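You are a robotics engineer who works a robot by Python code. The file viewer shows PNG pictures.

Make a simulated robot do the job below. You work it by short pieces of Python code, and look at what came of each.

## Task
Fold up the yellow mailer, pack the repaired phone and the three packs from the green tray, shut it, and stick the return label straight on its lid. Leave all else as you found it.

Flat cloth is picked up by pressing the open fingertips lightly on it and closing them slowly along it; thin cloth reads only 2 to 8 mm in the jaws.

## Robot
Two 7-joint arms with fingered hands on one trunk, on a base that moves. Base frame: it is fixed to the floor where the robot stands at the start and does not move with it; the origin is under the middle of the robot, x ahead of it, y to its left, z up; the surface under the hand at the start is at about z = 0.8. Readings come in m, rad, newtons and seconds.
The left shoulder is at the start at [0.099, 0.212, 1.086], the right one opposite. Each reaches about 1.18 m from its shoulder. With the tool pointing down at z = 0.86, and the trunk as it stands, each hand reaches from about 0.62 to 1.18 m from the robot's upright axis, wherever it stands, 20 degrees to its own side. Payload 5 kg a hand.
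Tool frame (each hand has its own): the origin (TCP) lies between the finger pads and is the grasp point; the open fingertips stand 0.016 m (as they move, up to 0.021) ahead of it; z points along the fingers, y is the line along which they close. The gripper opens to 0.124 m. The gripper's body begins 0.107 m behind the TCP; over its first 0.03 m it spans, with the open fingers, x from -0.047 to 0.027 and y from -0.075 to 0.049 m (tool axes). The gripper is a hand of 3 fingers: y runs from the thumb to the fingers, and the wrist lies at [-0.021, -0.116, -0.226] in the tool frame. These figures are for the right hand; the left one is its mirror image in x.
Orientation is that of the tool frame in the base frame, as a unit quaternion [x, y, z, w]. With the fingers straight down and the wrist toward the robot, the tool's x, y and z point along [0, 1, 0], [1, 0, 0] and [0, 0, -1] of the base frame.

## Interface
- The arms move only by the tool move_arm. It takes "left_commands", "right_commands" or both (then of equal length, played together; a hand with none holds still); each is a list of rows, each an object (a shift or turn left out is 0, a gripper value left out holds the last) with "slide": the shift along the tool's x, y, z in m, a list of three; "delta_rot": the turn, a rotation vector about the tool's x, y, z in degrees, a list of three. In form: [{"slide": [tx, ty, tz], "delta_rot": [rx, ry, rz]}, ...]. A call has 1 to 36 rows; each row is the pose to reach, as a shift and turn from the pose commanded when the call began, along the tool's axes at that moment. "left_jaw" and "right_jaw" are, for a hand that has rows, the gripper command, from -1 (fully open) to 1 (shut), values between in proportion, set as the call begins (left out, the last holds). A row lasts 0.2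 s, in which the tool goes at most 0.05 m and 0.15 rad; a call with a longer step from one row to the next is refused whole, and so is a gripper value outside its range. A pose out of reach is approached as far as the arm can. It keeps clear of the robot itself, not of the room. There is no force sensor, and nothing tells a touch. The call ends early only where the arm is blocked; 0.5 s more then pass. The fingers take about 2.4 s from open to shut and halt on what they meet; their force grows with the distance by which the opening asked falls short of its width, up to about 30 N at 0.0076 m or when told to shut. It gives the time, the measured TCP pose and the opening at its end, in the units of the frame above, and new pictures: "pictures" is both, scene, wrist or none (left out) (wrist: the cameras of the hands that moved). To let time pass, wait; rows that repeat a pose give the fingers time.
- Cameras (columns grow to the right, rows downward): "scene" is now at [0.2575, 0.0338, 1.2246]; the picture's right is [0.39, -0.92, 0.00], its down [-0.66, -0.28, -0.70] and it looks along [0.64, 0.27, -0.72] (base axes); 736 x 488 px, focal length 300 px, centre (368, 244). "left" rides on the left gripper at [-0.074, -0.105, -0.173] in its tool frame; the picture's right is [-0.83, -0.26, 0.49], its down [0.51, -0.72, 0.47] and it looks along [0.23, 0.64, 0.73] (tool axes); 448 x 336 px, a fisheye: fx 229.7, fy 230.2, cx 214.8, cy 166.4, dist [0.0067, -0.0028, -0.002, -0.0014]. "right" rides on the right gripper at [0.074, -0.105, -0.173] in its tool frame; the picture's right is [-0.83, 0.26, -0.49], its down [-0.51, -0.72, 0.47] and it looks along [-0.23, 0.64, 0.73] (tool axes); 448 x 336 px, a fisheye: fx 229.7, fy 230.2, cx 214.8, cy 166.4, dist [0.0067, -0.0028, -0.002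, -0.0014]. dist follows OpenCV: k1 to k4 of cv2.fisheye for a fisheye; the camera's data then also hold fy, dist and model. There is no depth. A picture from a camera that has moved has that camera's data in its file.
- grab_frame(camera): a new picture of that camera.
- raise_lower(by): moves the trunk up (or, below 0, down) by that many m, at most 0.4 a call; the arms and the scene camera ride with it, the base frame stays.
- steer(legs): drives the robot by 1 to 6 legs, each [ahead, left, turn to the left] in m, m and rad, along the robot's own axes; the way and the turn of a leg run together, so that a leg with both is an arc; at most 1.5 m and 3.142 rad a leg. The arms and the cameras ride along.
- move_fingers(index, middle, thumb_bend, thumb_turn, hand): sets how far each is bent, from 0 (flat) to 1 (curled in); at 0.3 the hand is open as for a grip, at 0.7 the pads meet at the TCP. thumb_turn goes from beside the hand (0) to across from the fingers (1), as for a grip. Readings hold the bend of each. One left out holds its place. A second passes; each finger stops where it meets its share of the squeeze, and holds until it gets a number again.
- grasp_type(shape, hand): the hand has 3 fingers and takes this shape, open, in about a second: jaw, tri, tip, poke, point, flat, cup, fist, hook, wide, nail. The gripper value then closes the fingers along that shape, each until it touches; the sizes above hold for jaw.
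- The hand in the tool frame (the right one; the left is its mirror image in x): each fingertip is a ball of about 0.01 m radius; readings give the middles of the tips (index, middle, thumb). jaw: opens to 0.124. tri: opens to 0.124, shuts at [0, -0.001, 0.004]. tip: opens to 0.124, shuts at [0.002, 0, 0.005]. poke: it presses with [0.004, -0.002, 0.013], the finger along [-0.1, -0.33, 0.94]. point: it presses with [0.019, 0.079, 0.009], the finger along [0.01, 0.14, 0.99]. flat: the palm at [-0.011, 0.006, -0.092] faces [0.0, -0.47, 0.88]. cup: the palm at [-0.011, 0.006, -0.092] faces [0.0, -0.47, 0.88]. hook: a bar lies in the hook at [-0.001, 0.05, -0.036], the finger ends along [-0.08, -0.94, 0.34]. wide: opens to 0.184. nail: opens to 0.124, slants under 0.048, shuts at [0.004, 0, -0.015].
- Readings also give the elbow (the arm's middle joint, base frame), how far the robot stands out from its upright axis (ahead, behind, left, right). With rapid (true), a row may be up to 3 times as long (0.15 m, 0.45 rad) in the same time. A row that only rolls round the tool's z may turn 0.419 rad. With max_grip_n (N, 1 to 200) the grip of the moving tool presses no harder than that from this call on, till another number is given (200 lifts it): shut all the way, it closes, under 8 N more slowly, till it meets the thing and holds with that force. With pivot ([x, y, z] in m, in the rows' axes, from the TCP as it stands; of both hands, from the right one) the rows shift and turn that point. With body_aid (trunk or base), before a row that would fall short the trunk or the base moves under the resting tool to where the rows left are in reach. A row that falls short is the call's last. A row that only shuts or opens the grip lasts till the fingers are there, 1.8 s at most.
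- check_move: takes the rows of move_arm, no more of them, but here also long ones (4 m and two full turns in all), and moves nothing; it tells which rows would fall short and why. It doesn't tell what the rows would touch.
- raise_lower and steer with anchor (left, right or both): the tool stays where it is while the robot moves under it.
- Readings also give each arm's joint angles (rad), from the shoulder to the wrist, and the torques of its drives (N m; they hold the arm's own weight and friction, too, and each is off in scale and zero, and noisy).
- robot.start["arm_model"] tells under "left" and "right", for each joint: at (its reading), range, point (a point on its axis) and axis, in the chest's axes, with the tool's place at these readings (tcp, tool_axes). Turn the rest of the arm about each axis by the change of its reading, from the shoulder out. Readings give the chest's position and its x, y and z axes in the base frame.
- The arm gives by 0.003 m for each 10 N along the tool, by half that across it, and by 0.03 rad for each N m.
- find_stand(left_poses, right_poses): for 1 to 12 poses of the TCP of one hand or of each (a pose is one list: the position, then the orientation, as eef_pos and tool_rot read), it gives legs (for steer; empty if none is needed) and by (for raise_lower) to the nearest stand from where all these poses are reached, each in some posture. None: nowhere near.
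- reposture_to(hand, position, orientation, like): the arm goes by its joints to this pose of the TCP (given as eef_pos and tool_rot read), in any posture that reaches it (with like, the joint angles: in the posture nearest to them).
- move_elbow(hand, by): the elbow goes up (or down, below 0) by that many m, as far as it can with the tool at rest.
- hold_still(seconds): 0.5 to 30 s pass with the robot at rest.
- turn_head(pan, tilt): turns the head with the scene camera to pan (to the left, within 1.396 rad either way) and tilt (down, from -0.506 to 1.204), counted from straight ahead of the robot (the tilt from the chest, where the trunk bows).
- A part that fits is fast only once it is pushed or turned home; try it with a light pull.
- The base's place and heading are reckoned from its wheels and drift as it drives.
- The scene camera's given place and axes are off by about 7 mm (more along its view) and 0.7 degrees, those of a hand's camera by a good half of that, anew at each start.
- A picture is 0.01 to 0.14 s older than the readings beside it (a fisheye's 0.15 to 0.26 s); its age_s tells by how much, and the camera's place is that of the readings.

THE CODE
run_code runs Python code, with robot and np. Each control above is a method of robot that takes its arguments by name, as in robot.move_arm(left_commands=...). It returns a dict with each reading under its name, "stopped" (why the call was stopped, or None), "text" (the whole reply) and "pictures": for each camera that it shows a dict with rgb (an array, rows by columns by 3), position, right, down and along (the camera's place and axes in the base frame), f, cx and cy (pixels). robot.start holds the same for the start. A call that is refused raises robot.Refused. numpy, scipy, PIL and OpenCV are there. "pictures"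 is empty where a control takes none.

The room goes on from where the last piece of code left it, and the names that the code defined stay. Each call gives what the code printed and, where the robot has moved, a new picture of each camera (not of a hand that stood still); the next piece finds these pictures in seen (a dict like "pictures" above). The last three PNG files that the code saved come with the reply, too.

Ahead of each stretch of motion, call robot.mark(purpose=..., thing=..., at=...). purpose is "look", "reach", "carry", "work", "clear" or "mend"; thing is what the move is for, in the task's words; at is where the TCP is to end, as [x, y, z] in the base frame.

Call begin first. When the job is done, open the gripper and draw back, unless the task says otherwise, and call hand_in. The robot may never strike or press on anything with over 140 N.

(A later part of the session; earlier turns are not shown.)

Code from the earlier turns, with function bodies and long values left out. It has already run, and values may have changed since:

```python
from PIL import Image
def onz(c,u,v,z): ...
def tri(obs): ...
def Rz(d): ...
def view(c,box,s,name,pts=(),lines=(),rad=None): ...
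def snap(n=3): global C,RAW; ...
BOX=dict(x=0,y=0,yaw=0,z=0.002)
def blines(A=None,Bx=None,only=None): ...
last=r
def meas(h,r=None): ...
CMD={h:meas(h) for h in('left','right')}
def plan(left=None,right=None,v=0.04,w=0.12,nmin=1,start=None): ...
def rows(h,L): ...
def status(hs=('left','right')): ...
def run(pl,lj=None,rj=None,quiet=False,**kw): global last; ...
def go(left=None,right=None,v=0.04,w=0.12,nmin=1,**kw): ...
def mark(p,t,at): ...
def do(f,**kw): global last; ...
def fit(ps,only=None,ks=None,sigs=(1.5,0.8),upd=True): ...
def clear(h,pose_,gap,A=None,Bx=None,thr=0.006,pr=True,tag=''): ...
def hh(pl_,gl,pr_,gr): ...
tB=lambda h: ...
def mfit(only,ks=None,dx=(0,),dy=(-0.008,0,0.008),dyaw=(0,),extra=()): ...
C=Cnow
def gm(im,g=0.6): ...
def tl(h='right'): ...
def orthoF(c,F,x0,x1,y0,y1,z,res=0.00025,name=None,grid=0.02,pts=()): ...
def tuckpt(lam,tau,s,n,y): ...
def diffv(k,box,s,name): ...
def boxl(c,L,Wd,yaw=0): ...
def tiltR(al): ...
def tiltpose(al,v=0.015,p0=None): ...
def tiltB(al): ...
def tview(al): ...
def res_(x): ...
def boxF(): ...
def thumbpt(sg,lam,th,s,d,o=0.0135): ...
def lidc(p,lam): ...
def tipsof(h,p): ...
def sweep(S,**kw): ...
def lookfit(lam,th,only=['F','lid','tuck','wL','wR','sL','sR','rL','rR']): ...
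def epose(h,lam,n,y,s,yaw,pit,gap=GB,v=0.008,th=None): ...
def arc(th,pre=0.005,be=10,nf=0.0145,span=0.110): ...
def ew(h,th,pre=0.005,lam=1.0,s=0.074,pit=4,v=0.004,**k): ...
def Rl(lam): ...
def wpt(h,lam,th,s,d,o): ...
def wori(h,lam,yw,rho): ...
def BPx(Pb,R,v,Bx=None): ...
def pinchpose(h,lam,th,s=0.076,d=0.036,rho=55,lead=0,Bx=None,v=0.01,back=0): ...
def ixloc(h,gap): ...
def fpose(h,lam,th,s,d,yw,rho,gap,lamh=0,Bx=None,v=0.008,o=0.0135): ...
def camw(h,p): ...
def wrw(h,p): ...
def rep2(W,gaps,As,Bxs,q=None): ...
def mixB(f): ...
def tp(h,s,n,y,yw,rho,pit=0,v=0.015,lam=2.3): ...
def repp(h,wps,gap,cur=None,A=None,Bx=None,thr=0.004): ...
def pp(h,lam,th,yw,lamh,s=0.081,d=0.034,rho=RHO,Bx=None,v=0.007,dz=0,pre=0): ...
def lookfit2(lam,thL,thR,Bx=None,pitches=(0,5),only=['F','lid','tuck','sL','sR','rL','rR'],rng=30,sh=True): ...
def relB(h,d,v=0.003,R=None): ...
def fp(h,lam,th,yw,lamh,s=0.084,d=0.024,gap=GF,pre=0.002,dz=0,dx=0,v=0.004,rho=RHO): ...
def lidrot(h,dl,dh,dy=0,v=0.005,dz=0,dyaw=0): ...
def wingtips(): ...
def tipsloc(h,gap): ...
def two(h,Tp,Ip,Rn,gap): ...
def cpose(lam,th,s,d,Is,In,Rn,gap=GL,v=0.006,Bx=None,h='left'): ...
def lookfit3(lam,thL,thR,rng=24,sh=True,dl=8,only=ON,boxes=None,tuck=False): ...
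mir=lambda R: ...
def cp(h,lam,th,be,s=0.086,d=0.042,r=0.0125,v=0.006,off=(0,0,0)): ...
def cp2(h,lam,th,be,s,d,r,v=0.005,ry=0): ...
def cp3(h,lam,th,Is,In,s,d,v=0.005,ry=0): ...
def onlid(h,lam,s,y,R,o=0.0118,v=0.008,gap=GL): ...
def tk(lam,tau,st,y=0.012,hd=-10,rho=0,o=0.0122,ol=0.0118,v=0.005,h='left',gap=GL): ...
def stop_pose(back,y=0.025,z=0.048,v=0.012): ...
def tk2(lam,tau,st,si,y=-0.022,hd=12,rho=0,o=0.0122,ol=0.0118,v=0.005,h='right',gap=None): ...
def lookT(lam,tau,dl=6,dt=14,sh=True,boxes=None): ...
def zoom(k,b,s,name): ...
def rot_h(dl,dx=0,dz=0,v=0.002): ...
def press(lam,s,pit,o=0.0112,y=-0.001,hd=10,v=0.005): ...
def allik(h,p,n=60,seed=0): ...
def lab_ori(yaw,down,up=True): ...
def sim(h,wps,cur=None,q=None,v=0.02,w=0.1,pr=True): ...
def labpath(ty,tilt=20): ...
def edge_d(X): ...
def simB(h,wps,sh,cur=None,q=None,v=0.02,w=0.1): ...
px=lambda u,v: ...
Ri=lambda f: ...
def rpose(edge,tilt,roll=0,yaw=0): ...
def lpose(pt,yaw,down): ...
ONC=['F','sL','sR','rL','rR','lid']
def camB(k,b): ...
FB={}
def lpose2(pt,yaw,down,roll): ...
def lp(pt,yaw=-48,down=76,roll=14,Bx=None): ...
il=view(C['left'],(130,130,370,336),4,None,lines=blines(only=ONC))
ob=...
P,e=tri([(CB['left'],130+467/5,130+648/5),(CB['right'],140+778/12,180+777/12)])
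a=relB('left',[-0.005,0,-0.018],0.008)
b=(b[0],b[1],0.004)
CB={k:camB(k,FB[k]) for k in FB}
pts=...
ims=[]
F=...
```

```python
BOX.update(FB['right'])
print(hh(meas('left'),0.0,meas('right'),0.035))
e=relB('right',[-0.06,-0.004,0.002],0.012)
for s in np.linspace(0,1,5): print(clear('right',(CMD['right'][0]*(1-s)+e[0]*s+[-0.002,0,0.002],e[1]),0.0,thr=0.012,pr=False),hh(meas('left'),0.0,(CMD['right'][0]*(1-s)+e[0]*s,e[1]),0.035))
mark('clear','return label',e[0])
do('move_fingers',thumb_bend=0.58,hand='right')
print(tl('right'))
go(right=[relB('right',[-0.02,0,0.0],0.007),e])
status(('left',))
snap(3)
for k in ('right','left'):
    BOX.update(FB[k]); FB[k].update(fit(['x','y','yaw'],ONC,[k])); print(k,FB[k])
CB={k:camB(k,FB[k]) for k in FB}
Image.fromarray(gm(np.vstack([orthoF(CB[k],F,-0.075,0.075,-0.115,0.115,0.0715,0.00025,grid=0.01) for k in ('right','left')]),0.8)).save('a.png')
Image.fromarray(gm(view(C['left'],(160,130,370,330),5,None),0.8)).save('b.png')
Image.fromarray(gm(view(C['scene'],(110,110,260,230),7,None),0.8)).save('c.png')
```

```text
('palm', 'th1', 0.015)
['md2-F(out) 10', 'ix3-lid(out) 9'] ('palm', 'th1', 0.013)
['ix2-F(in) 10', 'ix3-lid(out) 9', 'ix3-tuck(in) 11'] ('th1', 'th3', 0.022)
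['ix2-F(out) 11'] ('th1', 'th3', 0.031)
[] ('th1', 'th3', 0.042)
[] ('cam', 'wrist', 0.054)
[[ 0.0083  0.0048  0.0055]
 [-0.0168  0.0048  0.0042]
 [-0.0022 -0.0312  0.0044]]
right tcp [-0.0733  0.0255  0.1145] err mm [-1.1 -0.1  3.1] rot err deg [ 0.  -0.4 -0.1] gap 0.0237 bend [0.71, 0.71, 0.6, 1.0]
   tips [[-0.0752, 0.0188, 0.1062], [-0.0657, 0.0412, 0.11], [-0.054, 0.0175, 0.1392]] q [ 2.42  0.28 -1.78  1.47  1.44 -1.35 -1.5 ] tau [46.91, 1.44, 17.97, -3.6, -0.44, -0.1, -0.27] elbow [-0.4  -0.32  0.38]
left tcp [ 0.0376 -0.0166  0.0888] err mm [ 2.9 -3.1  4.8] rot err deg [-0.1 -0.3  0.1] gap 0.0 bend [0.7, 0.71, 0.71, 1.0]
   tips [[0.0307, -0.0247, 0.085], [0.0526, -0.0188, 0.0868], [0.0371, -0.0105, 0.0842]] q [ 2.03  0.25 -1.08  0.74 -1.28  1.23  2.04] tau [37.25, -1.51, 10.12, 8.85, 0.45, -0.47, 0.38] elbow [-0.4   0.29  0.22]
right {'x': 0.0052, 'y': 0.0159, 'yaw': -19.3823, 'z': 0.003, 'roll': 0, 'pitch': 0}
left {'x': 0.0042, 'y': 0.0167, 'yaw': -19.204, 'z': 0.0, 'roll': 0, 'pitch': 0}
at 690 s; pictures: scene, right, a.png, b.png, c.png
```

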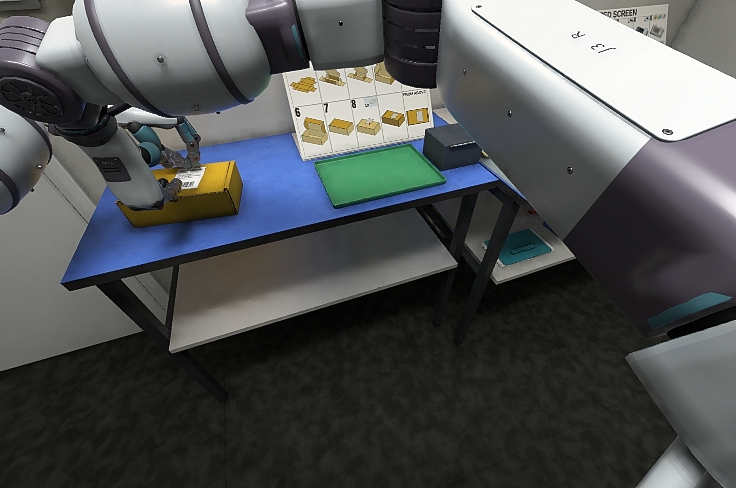

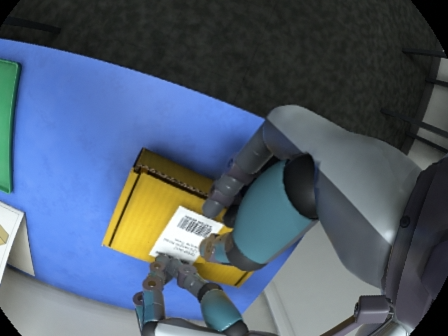

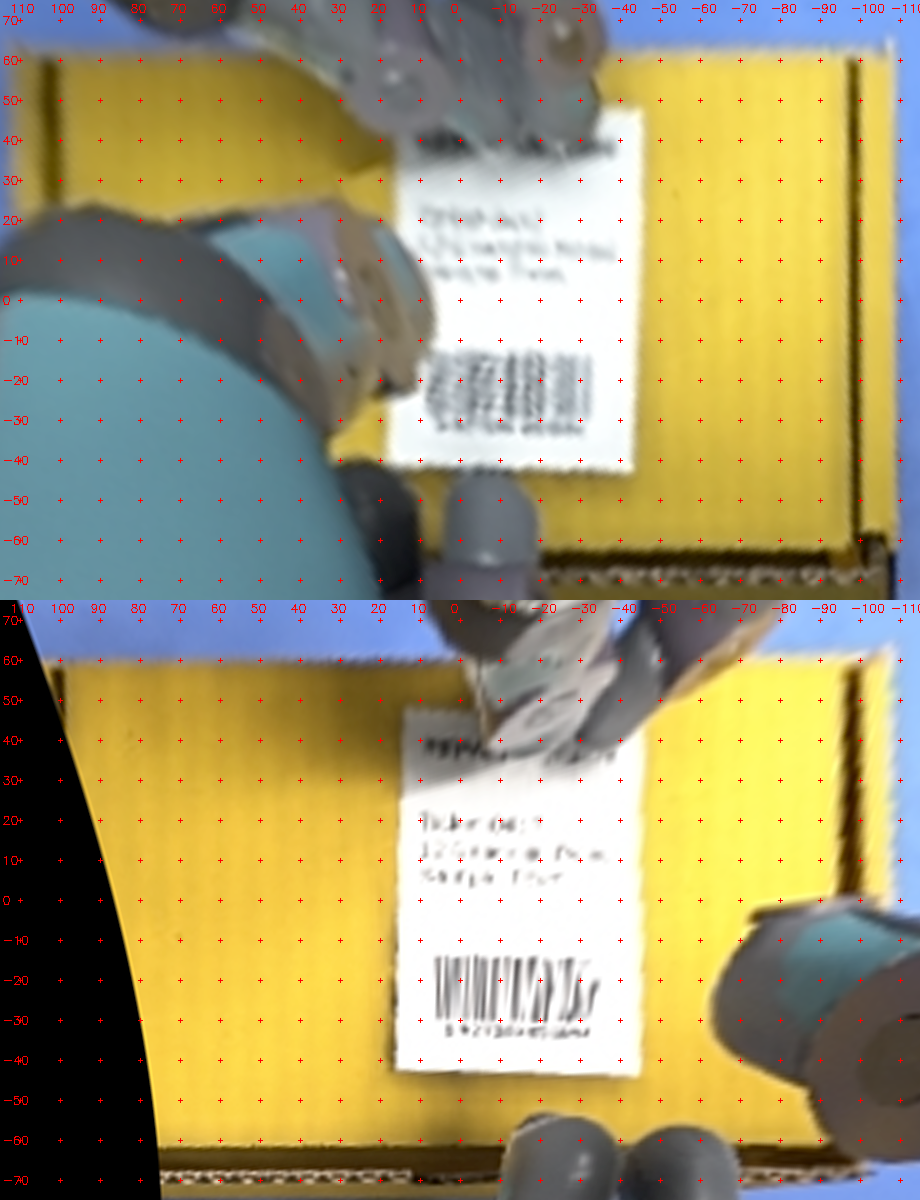

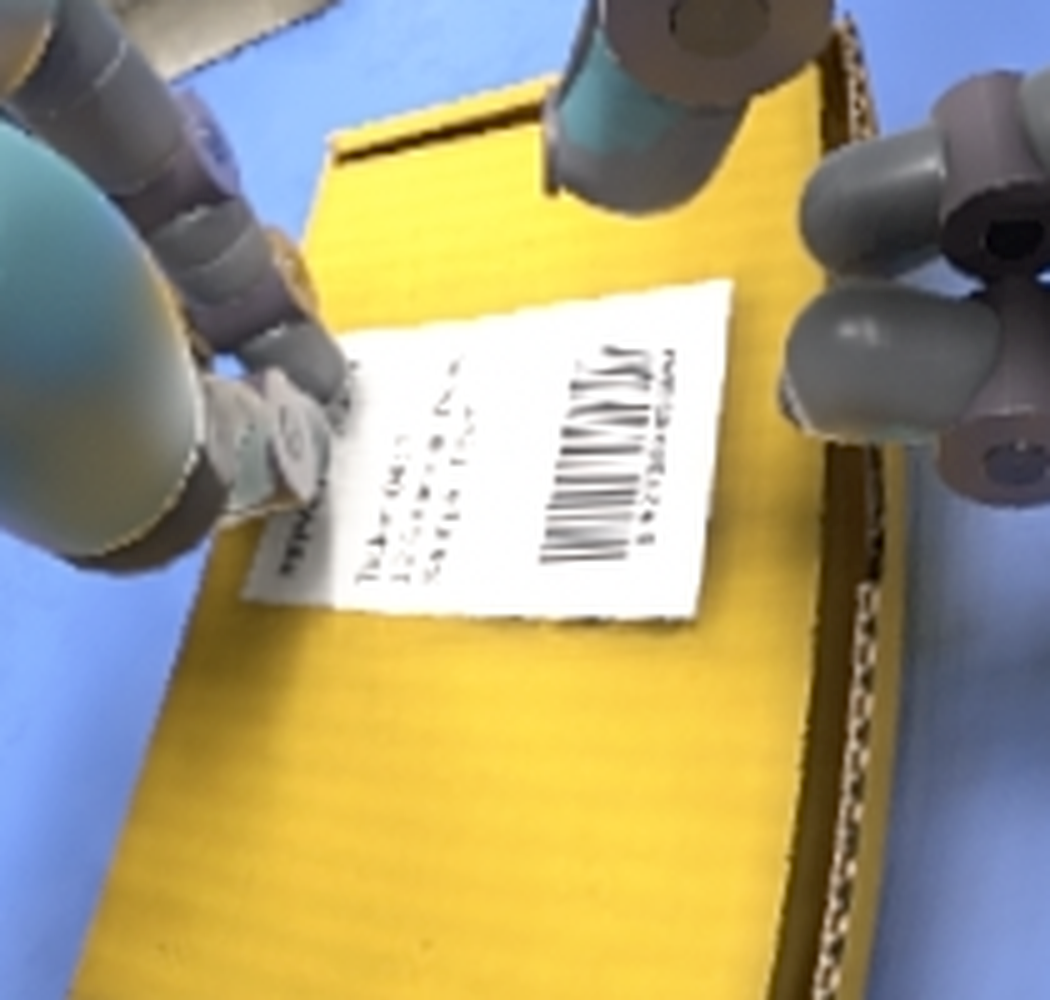

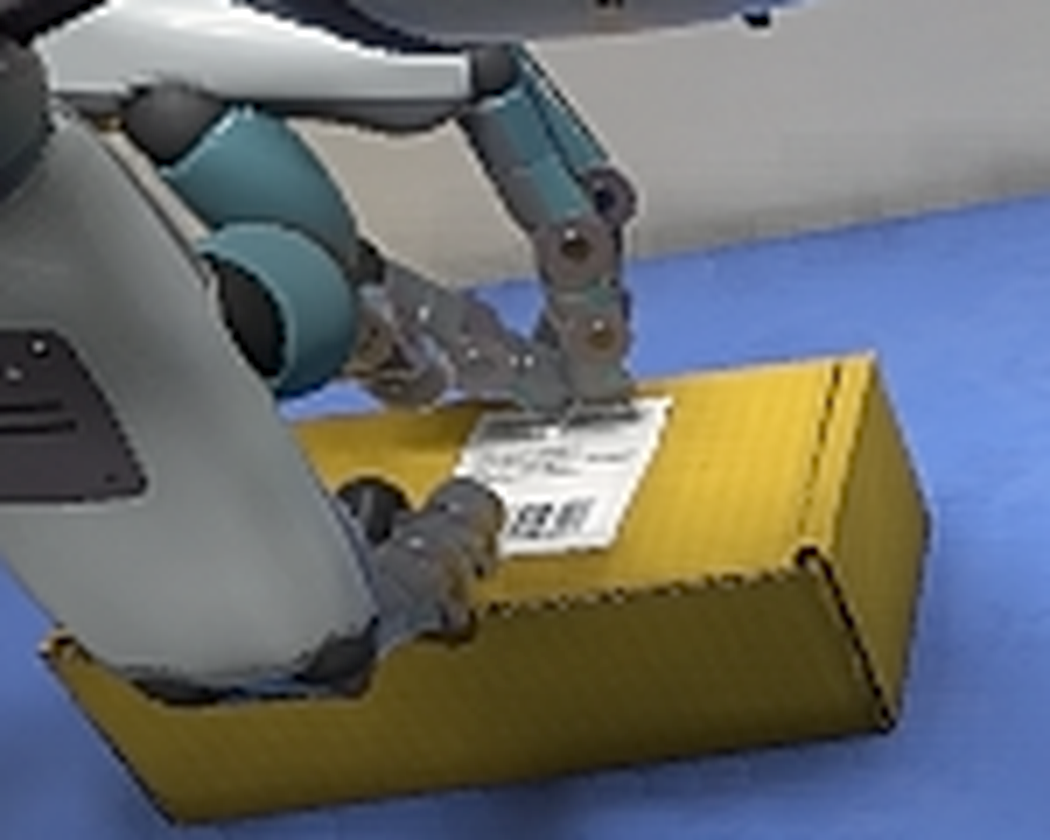

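```python
BOX.update(FB['left']); t0=tB('left'); print(t0)
Lp0=CMD['left'][0].copy(); RL=CMD['left'][1]; Qb=Rz(BOX['yaw'])
def dabP(x,y,dz=0): return Lp0+Qb@np.array([x-t0[2,0],y-t0[2,1],dz+0.026*(x-t0[2,0])])
def dabs(cur,pts,up=0.013):
    L=[]; Z=np.array([0,0,1.])
    for P in pts:
        L+=[cur+Z*up*0.55,cur+Z*up+(P-cur)*0.1,P+Z*up-(P-cur)*0.1,P+Z*up*0.45,P,P]; cur=P
    return [(p,RL) for p in L]
A=[dabP(0.039,-0.021),dabP(0.039,0.006),dabP(0.014,0.006),dabP(0.014,-0.021)]
Ll=dabs(Lp0,A)
Rr=CMD['right'][1]
r1=relB('right',[-0.045,-0.02,0.03],0.02); r2=(np.array([-0.24,-0.13,0.21]),Rr,0.035)
sim('right',[r1,r2])
Lr=plan(right=[r1,r2])['right']; Lr=Lr+[Lr[-1]]*(len(Ll)-len(Lr)); print(len(Ll))
print(min(hh(a,0.0,b,0.025)[2] for a,b in zip(Ll,Lr)),[c for c in (clear('right',p,0.0,thr=0.008,pr=False) for p in Lr) if c])
ck=robot.check_move(left_commands=rows('left',Ll),right_commands=rows('right',Lr))['text']; print(ck[:80])
if ck.startswith('every'):
    mark('work','return label',A[-1])
    run({'left':Ll,'right':Lr})
    snap(3)
    for k in ('right','left'):
        BOX.update(FB[k]); FB[k].update(fit(['x','y','yaw'],ONC,[k])); print(k,FB[k])
    CB={k:camB(k,FB[k]) for k in FB}
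    Image.fromarray(gm(np.vstack([orthoF(CB[k],F,-0.075,0.075,-0.115,0.115,0.0715,0.00025,grid=0.01) for k in ('right','left')]),0.8)).save('a.png')
    Image.fromarray(gm(view(C['left'],(130,130,370,330),5,None),0.8)).save('b.png')
    Image.fromarray(gm(view(C['scene'],(110,110,260,230),7,None),0.8)).save('c.png')
```

```text
[[ 0.0387 -0.0304  0.085 ]
 [ 0.0574 -0.0176  0.0868]
 [ 0.04   -0.0148  0.0842]]
[-0.121  0.022  0.141] [ 2.47  0.32 -1.76  1.6   1.47 -1.4  -1.43] e 0 mg 0.50 |q6|min 1.37 el [-0.41 -0.34  0.4 ] wr [-0.24  0.07  0.36] po 0.343 fa 0.347
[-0.24 -0.13  0.21] [ 2.61  0.7  -1.72  2.04  1.54 -1.49 -1.39] e 0 mg 0.35 |q6|min 1.41 el [-0.5  -0.5   0.44] wr [-0.36 -0.08  0.43] po 0.357 fa 0.381
24
0.068 []
every row is in reach
left fingertips at the last pose, as now bent (base frame)
left tcp [ 0.0105 -0.0126  0.0874] err mm [ 2.4 -1.8  4.1] rot err deg [-0.1 -0.3  0.1] gap 0.0 bend [0.7, 0.71, 0.71, 1.0]
   tips [[0.0043, -0.0214, 0.0839], [0.0256, -0.0148, 0.0854], [0.0108, -0.0068, 0.0834]] q [ 2.    0.33 -1.09  0.91 -1.3   1.19  2.12] tau [35.63, 0.83, 12.4, 8.84, 0.67, -0.17, 0.41] elbow [-0.41  0.33  0.21]
right tcp [-0.2418 -0.1305  0.2112] err mm [-1.8 -0.5  1.2] rot err deg [ 0.  -0.4 -0. ] gap 0.0238 bend [0.71, 0.71, 0.6, 1.0]
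   tips [[-0.2438, -0.1372, 0.2029], [-0.2343, -0.1148, 0.2067], [-0.2226, -0.1385, 0.2359]] q [ 2.61  0.7  -1.72  2.05  1.54 -1.49 -1.38] tau [37.18, -2.38, 17.13, -4.87, -0.46, 0.04, -0.18] elbow [-0.5  -0.5   0.44]
right {'x': 0.007, 'y': 0.0169, 'yaw': -20.2254, 'z': 0.003, 'roll': 0, 'pitch': 0}
left {'x': 0.0042, 'y': 0.015, 'yaw': -19.2981, 'z': 0.0, 'roll': 0, 'pitch': 0}
at 695 s; pictures: scene, right, left, a.png, b.png, c.png
```

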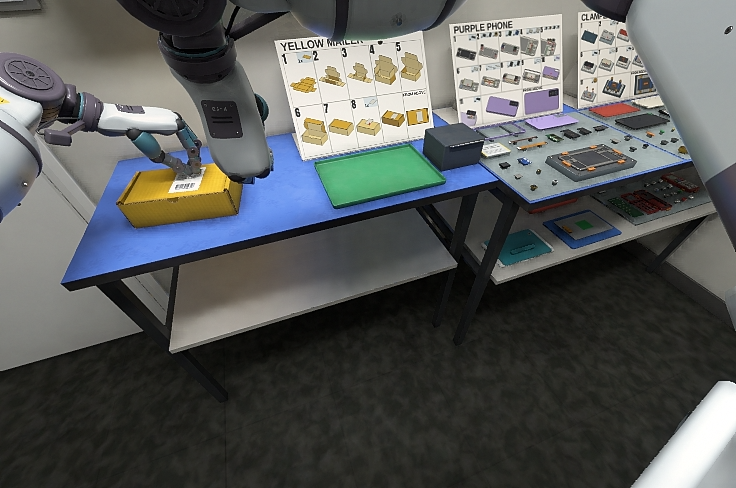

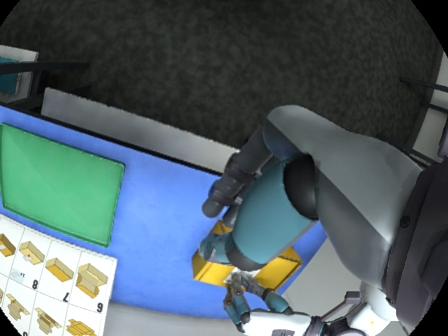

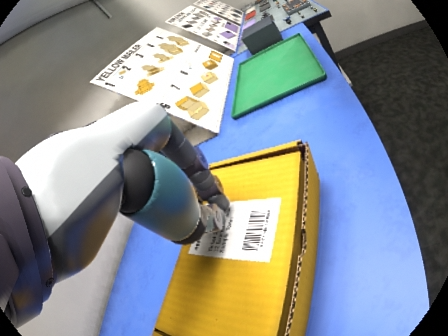

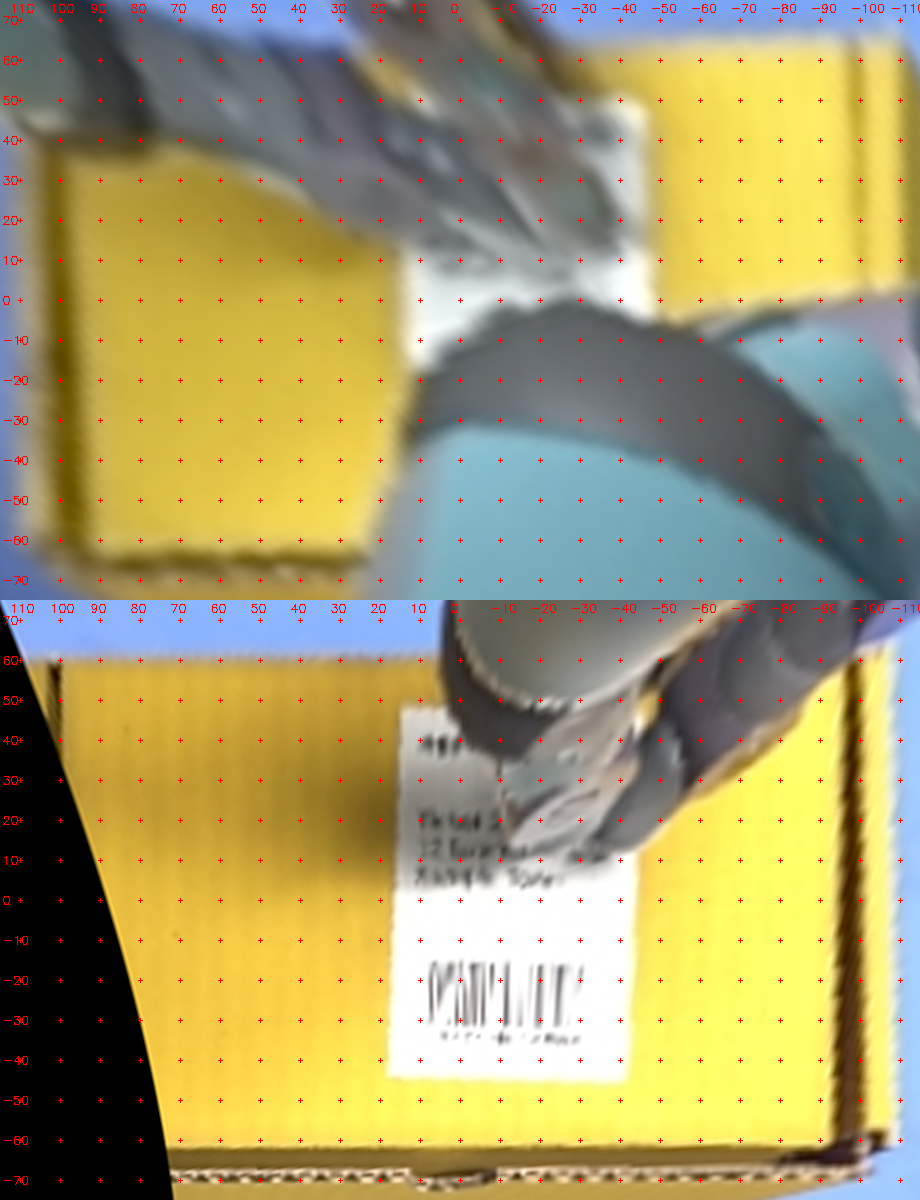

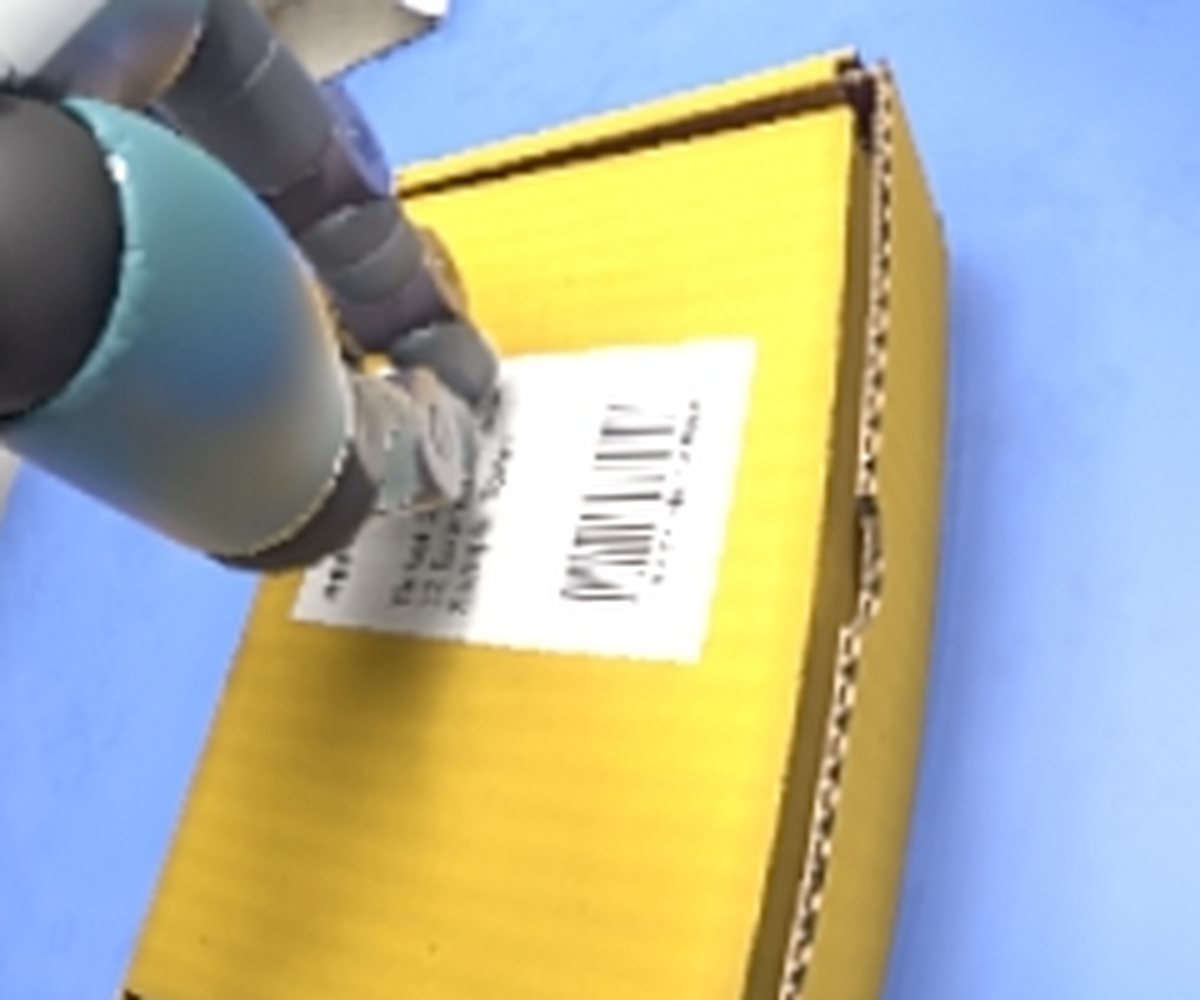

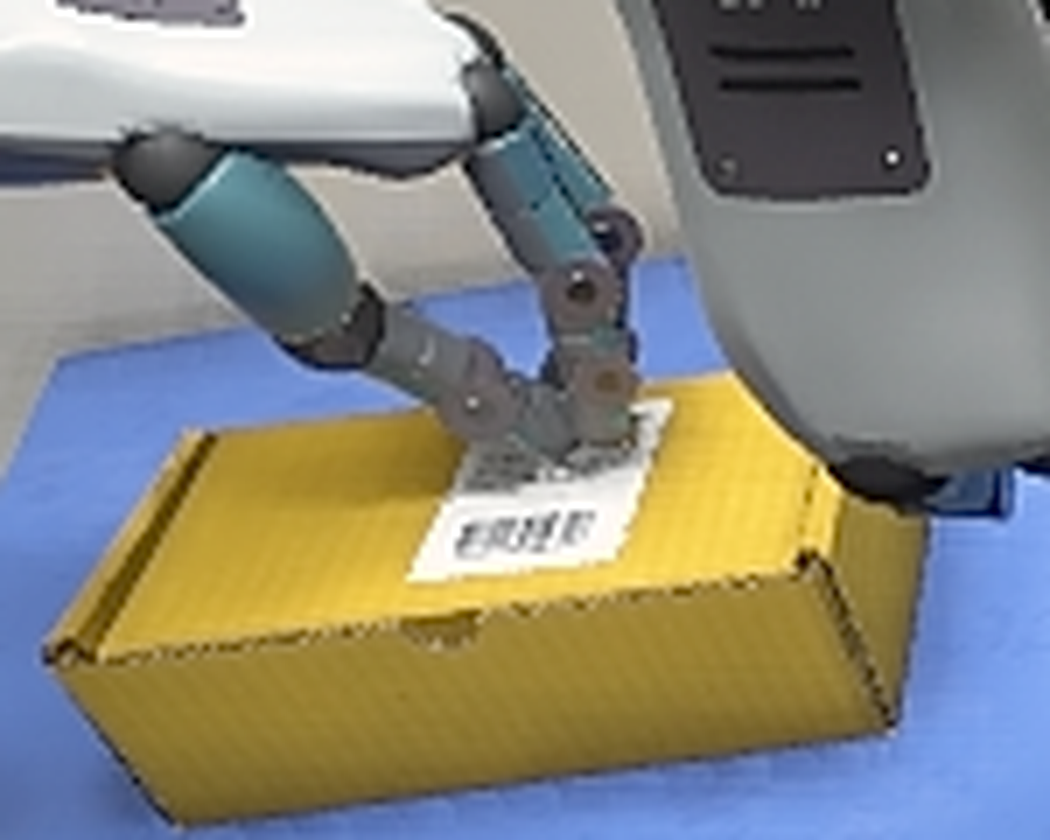

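```python
BOX.update(FB['left'])
A=[dabP(-0.012,-0.021),dabP(-0.012,0.007),dabP(-0.035,0.007,-0.0005),dabP(-0.035,-0.021,-0.0005)]
Ll=dabs(CMD['left'][0],A)
ck=robot.check_move(left_commands=rows('left',Ll))['text']; print(ck[:40])
mark('work','return label',A[-1])
ok=run({'left':Ll})
if ok:
    snap(2); Image.fromarray(gm(view(C['left'],(130,130,370,330),4,None),0.8)).save('c.png')
    l1=relB('left',[0,0,0.03],0.012); l2=relB('left',[-0.045,0.05,0.11],0.03)
    sim('left',[l1,l2]); print(hh(l2[:2],0.124,meas('right'),0.124))
    mark('clear','return label',l2[0])
    go(left=[l1],quiet=True)
    go(left=[l2],right=[(CMD['right'][0]+[-0.04,-0.12,0.0],Rr,0.03)],lj=-1,rj=-1)
    snap(4)
    Image.fromarray(gm(view(C['left'],(100,100,400,336),4,None),0.8)).save('a.png')
    Image.fromarray(gm(view(C['scene'],(100,130,260,240),8,None),0.8)).save('b.png')
```

```text
every row is in reach
left fingertips at
left tcp [-0.037   0.0021  0.0848] err mm [ 1.2 -3.2  3.3] rot err deg [-0.1 -0.3  0.1] gap 0.0 bend [0.7, 0.71, 0.71, 1.0]
   tips [[-0.0432, -0.0067, 0.0813], [-0.0219, -0.0001, 0.0828], [-0.0367, 0.0078, 0.0808]] q [ 1.95  0.45 -1.1   1.15 -1.31  1.15  2.24] tau [32.82, 1.52, 14.73, 8.03, 0.67, -0.33, 0.35] elbow [-0.43  0.39  0.19]
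[-0.038  0.005  0.112] [ 1.98  0.45 -1.09  1.15 -1.3   1.18  2.26] e 0.0002 mg 0.74 |q6|min 1.17 el [-0.43  0.38  0.2 ] wr [-0.06  0.17  0.3 ] po 0.274 fa 0.268
[-0.064  0.067  0.192] [ 2.04  0.56 -1.05  1.24 -1.25  1.27  2.31] e 0.0002 mg 0.69 |q6|min 1.19 el [-0.45  0.43  0.24] wr [-0.08  0.23  0.38] po 0.294 fa 0.289
('ix3', 'th3', 0.197)
left tcp [-0.0614  0.0656  0.1923] err mm [ 2.8 -1.8  0.8] rot err deg [-0.  -0.2  0.1] gap 0.1191 bend [0.3, 0.3, 0.33, 0.97]
   tips [[-0.0595, -0.0046, 0.2052], [-0.0353, -0.0026, 0.205], [-0.0722, 0.1338, 0.1738]] q [ 2.04  0.56 -1.05  1.24 -1.25  1.27  2.31] tau [36.39, 3.26, 18.43, 7.15, 1.4, -1.1, 0.45] elbow [-0.45  0.43  0.24]
right tcp [-0.2852 -0.2485  0.2122] err mm [-5.2  1.5  2.2] rot err deg [ 0.  -0.4 -0. ] gap 0.1167 bend [0.32, 0.3, 0.34, 0.98]
   tips [[-0.3149, -0.239, 0.1539], [-0.308, -0.2149, 0.151], [-0.25, -0.2695, 0.2705]] q [ 2.63  1.   -1.71  2.21  1.53 -1.52 -1.52] tau [30.53, -6.51, 15.88, -4.99, -0.47, -0.07, -0.18] elbow [-0.59 -0.6   0.4 ]
at 706 s; pictures: scene, right, left, c.png, a.png, b.png
```

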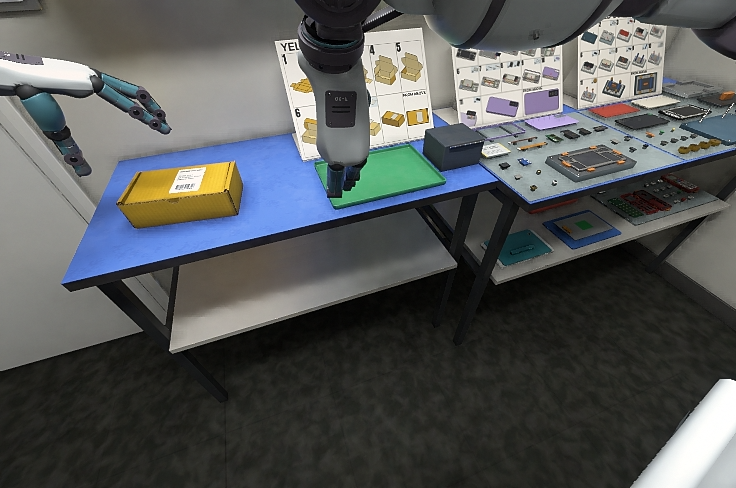

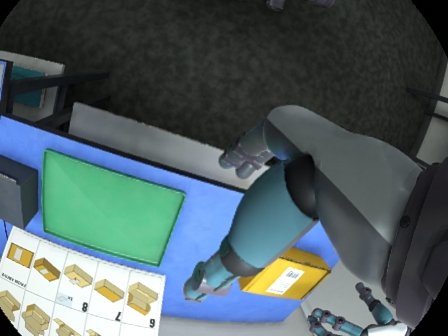

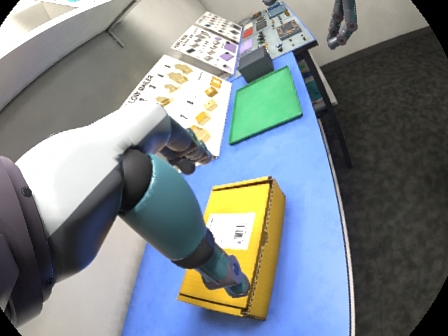

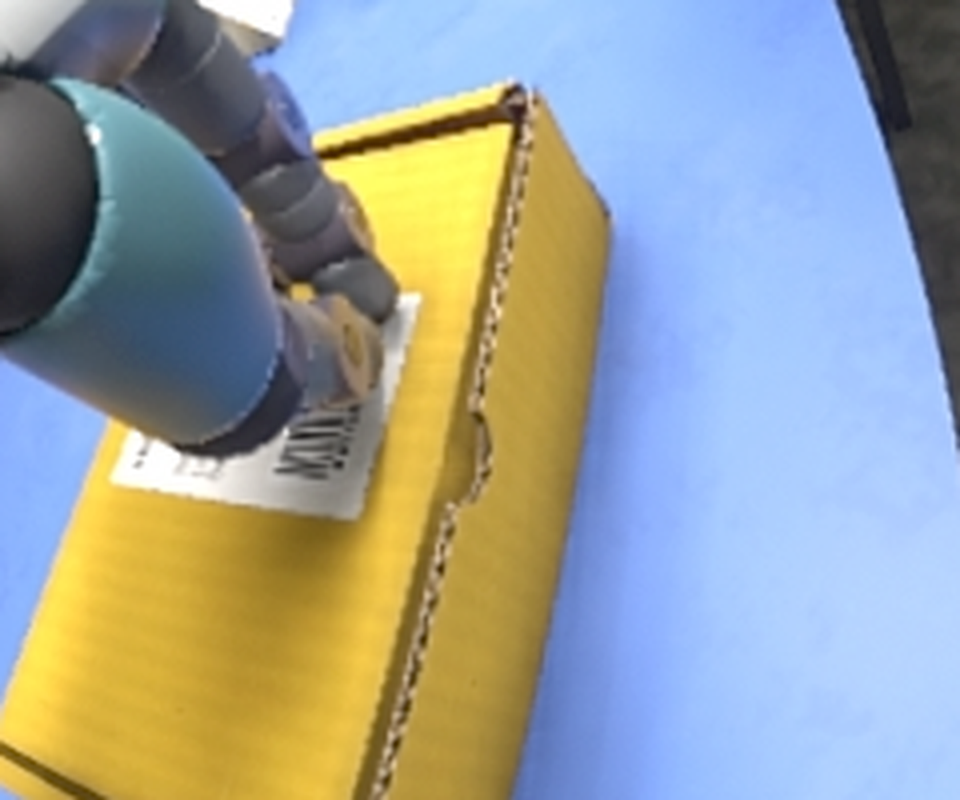

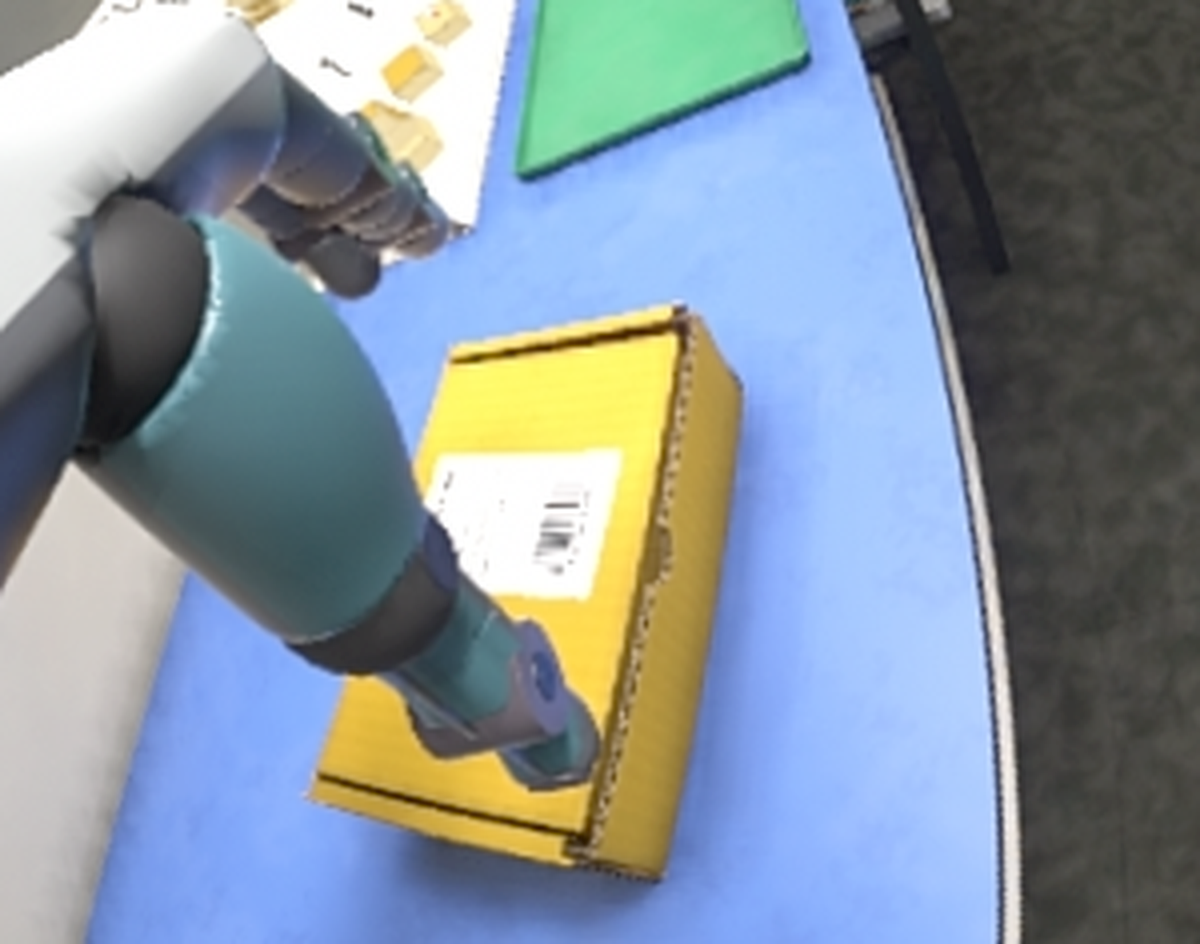

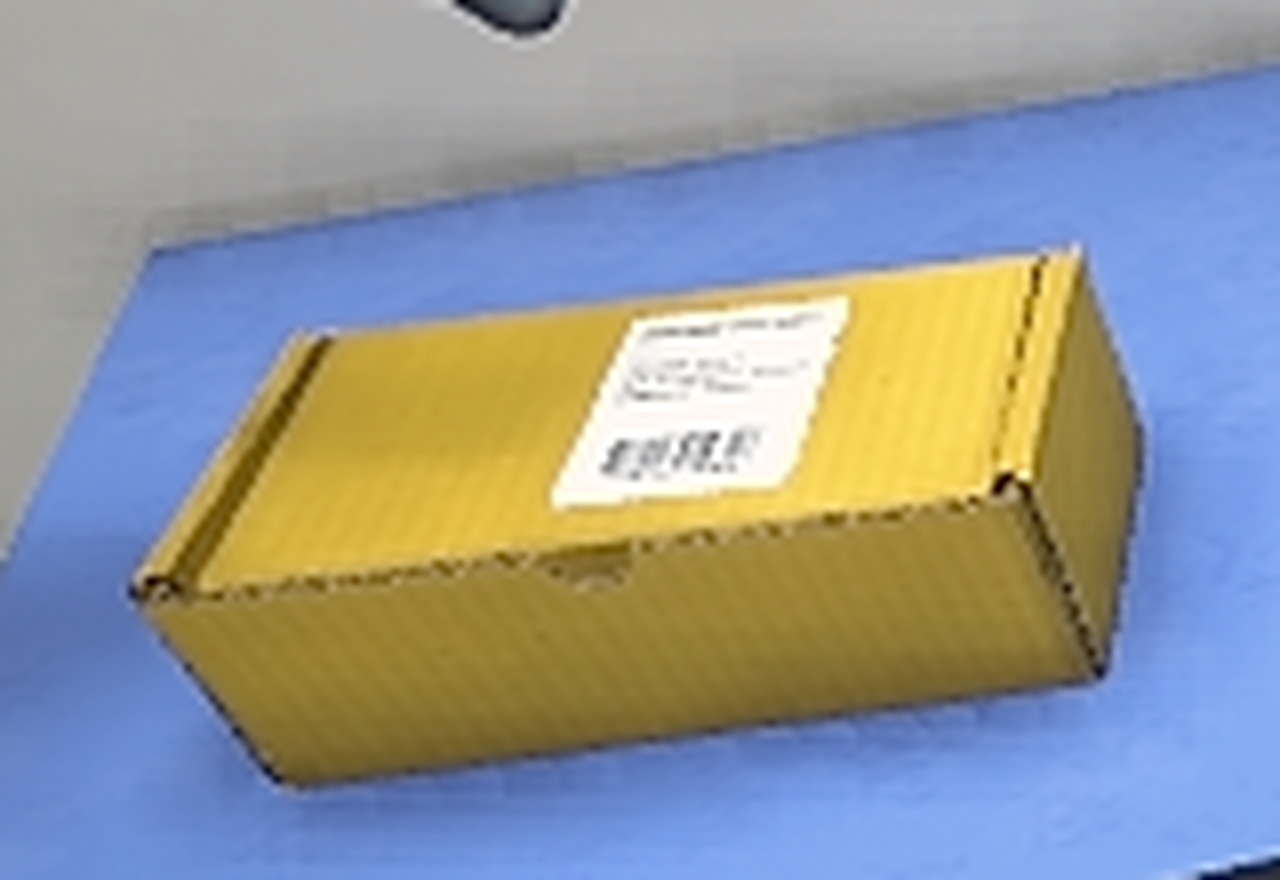

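```python
for k in ('left','scene'):
    BOX.update(FB[k]); FB[k].update(fit(['x','y','yaw'],ONC,[k])); print(k,FB[k],fit(['lid'],ONC,[k],upd=False))
CB={k:camB(k,FB[k]) for k in ('left','scene')}
def onlid(c,u,v):
    z=0.071
    for _ in range(4): P=onz(c,u,v,z); z=0.0725+0.026*(P[0]-0.062)
    return P
ang=lambda a,b: round(float(np.degrees(np.arctan2(b[1]-a[1],b[0]-a[0]))),1)
s={n:onlid(CB['scene'],100+u/8,130+v/8) for n,(u,v) in {'BL':(634,319),'BR':(851,296),'FR':(785,483),'FL':(548,508)}.items()}
l={n:onlid(CB['left'],100+u/4,100+v/4) for n,(u,v) in {'BR':(440,455),'FR':(622,450),'FL':(586,600)}.items()}
print({n:p.round(4).tolist() for n,p in s.items()},ang(s['FR'],s['BR']),ang(s['FL'],s['BL']),ang(s['FR'],s['FL'])-90)
print({n:p.round(4).tolist() for n,p in l.items()},ang(l['FR'],l['BR']),ang(l['FR'],l['FL'])-90)
Image.fromarray(gm(np.vstack([orthoF(CB[k],F,-0.075,0.075,-0.115,0.115,0.071,0.00025,grid=0.01) for k in ('scene','left')]),0.9)).save('a.png')
s0=np.asarray(robot.start['pictures']['scene']['rgb']).astype(np.uint8); s1=np.asarray(C['scene']['rgb']).astype(np.uint8)
Image.fromarray(np.vstack([s0,s1])).resize((1472,1952),Image.LANCZOS).save('b.png')
```

```text
left {'x': 0.0025, 'y': 0.0201, 'yaw': -19.2774, 'z': 0.0, 'roll': 0, 'pitch': 0} {'lid': 94.7148}
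scene {'x': -0.0014, 'y': 0.0168, 'z': 0.0018, 'yaw': -18.5685} {'lid': 91.8368}
{'BL': [0.0493, 0.0125, 0.0722], 'BR': [0.0481, -0.0474, 0.0721], 'FR': [-0.0442, -0.0444, 0.0697], 'FL': [-0.042, 0.0152, 0.0698]} -1.9 -1.7 -2.0999999999999943
{'BR': [0.0469, -0.0479, 0.0721], 'FR': [-0.0439, -0.0445, 0.0697], 'FL': [-0.0423, 0.0162, 0.0698]} -2.1 -1.5
at 706 s; pictures: a.png, b.png
```

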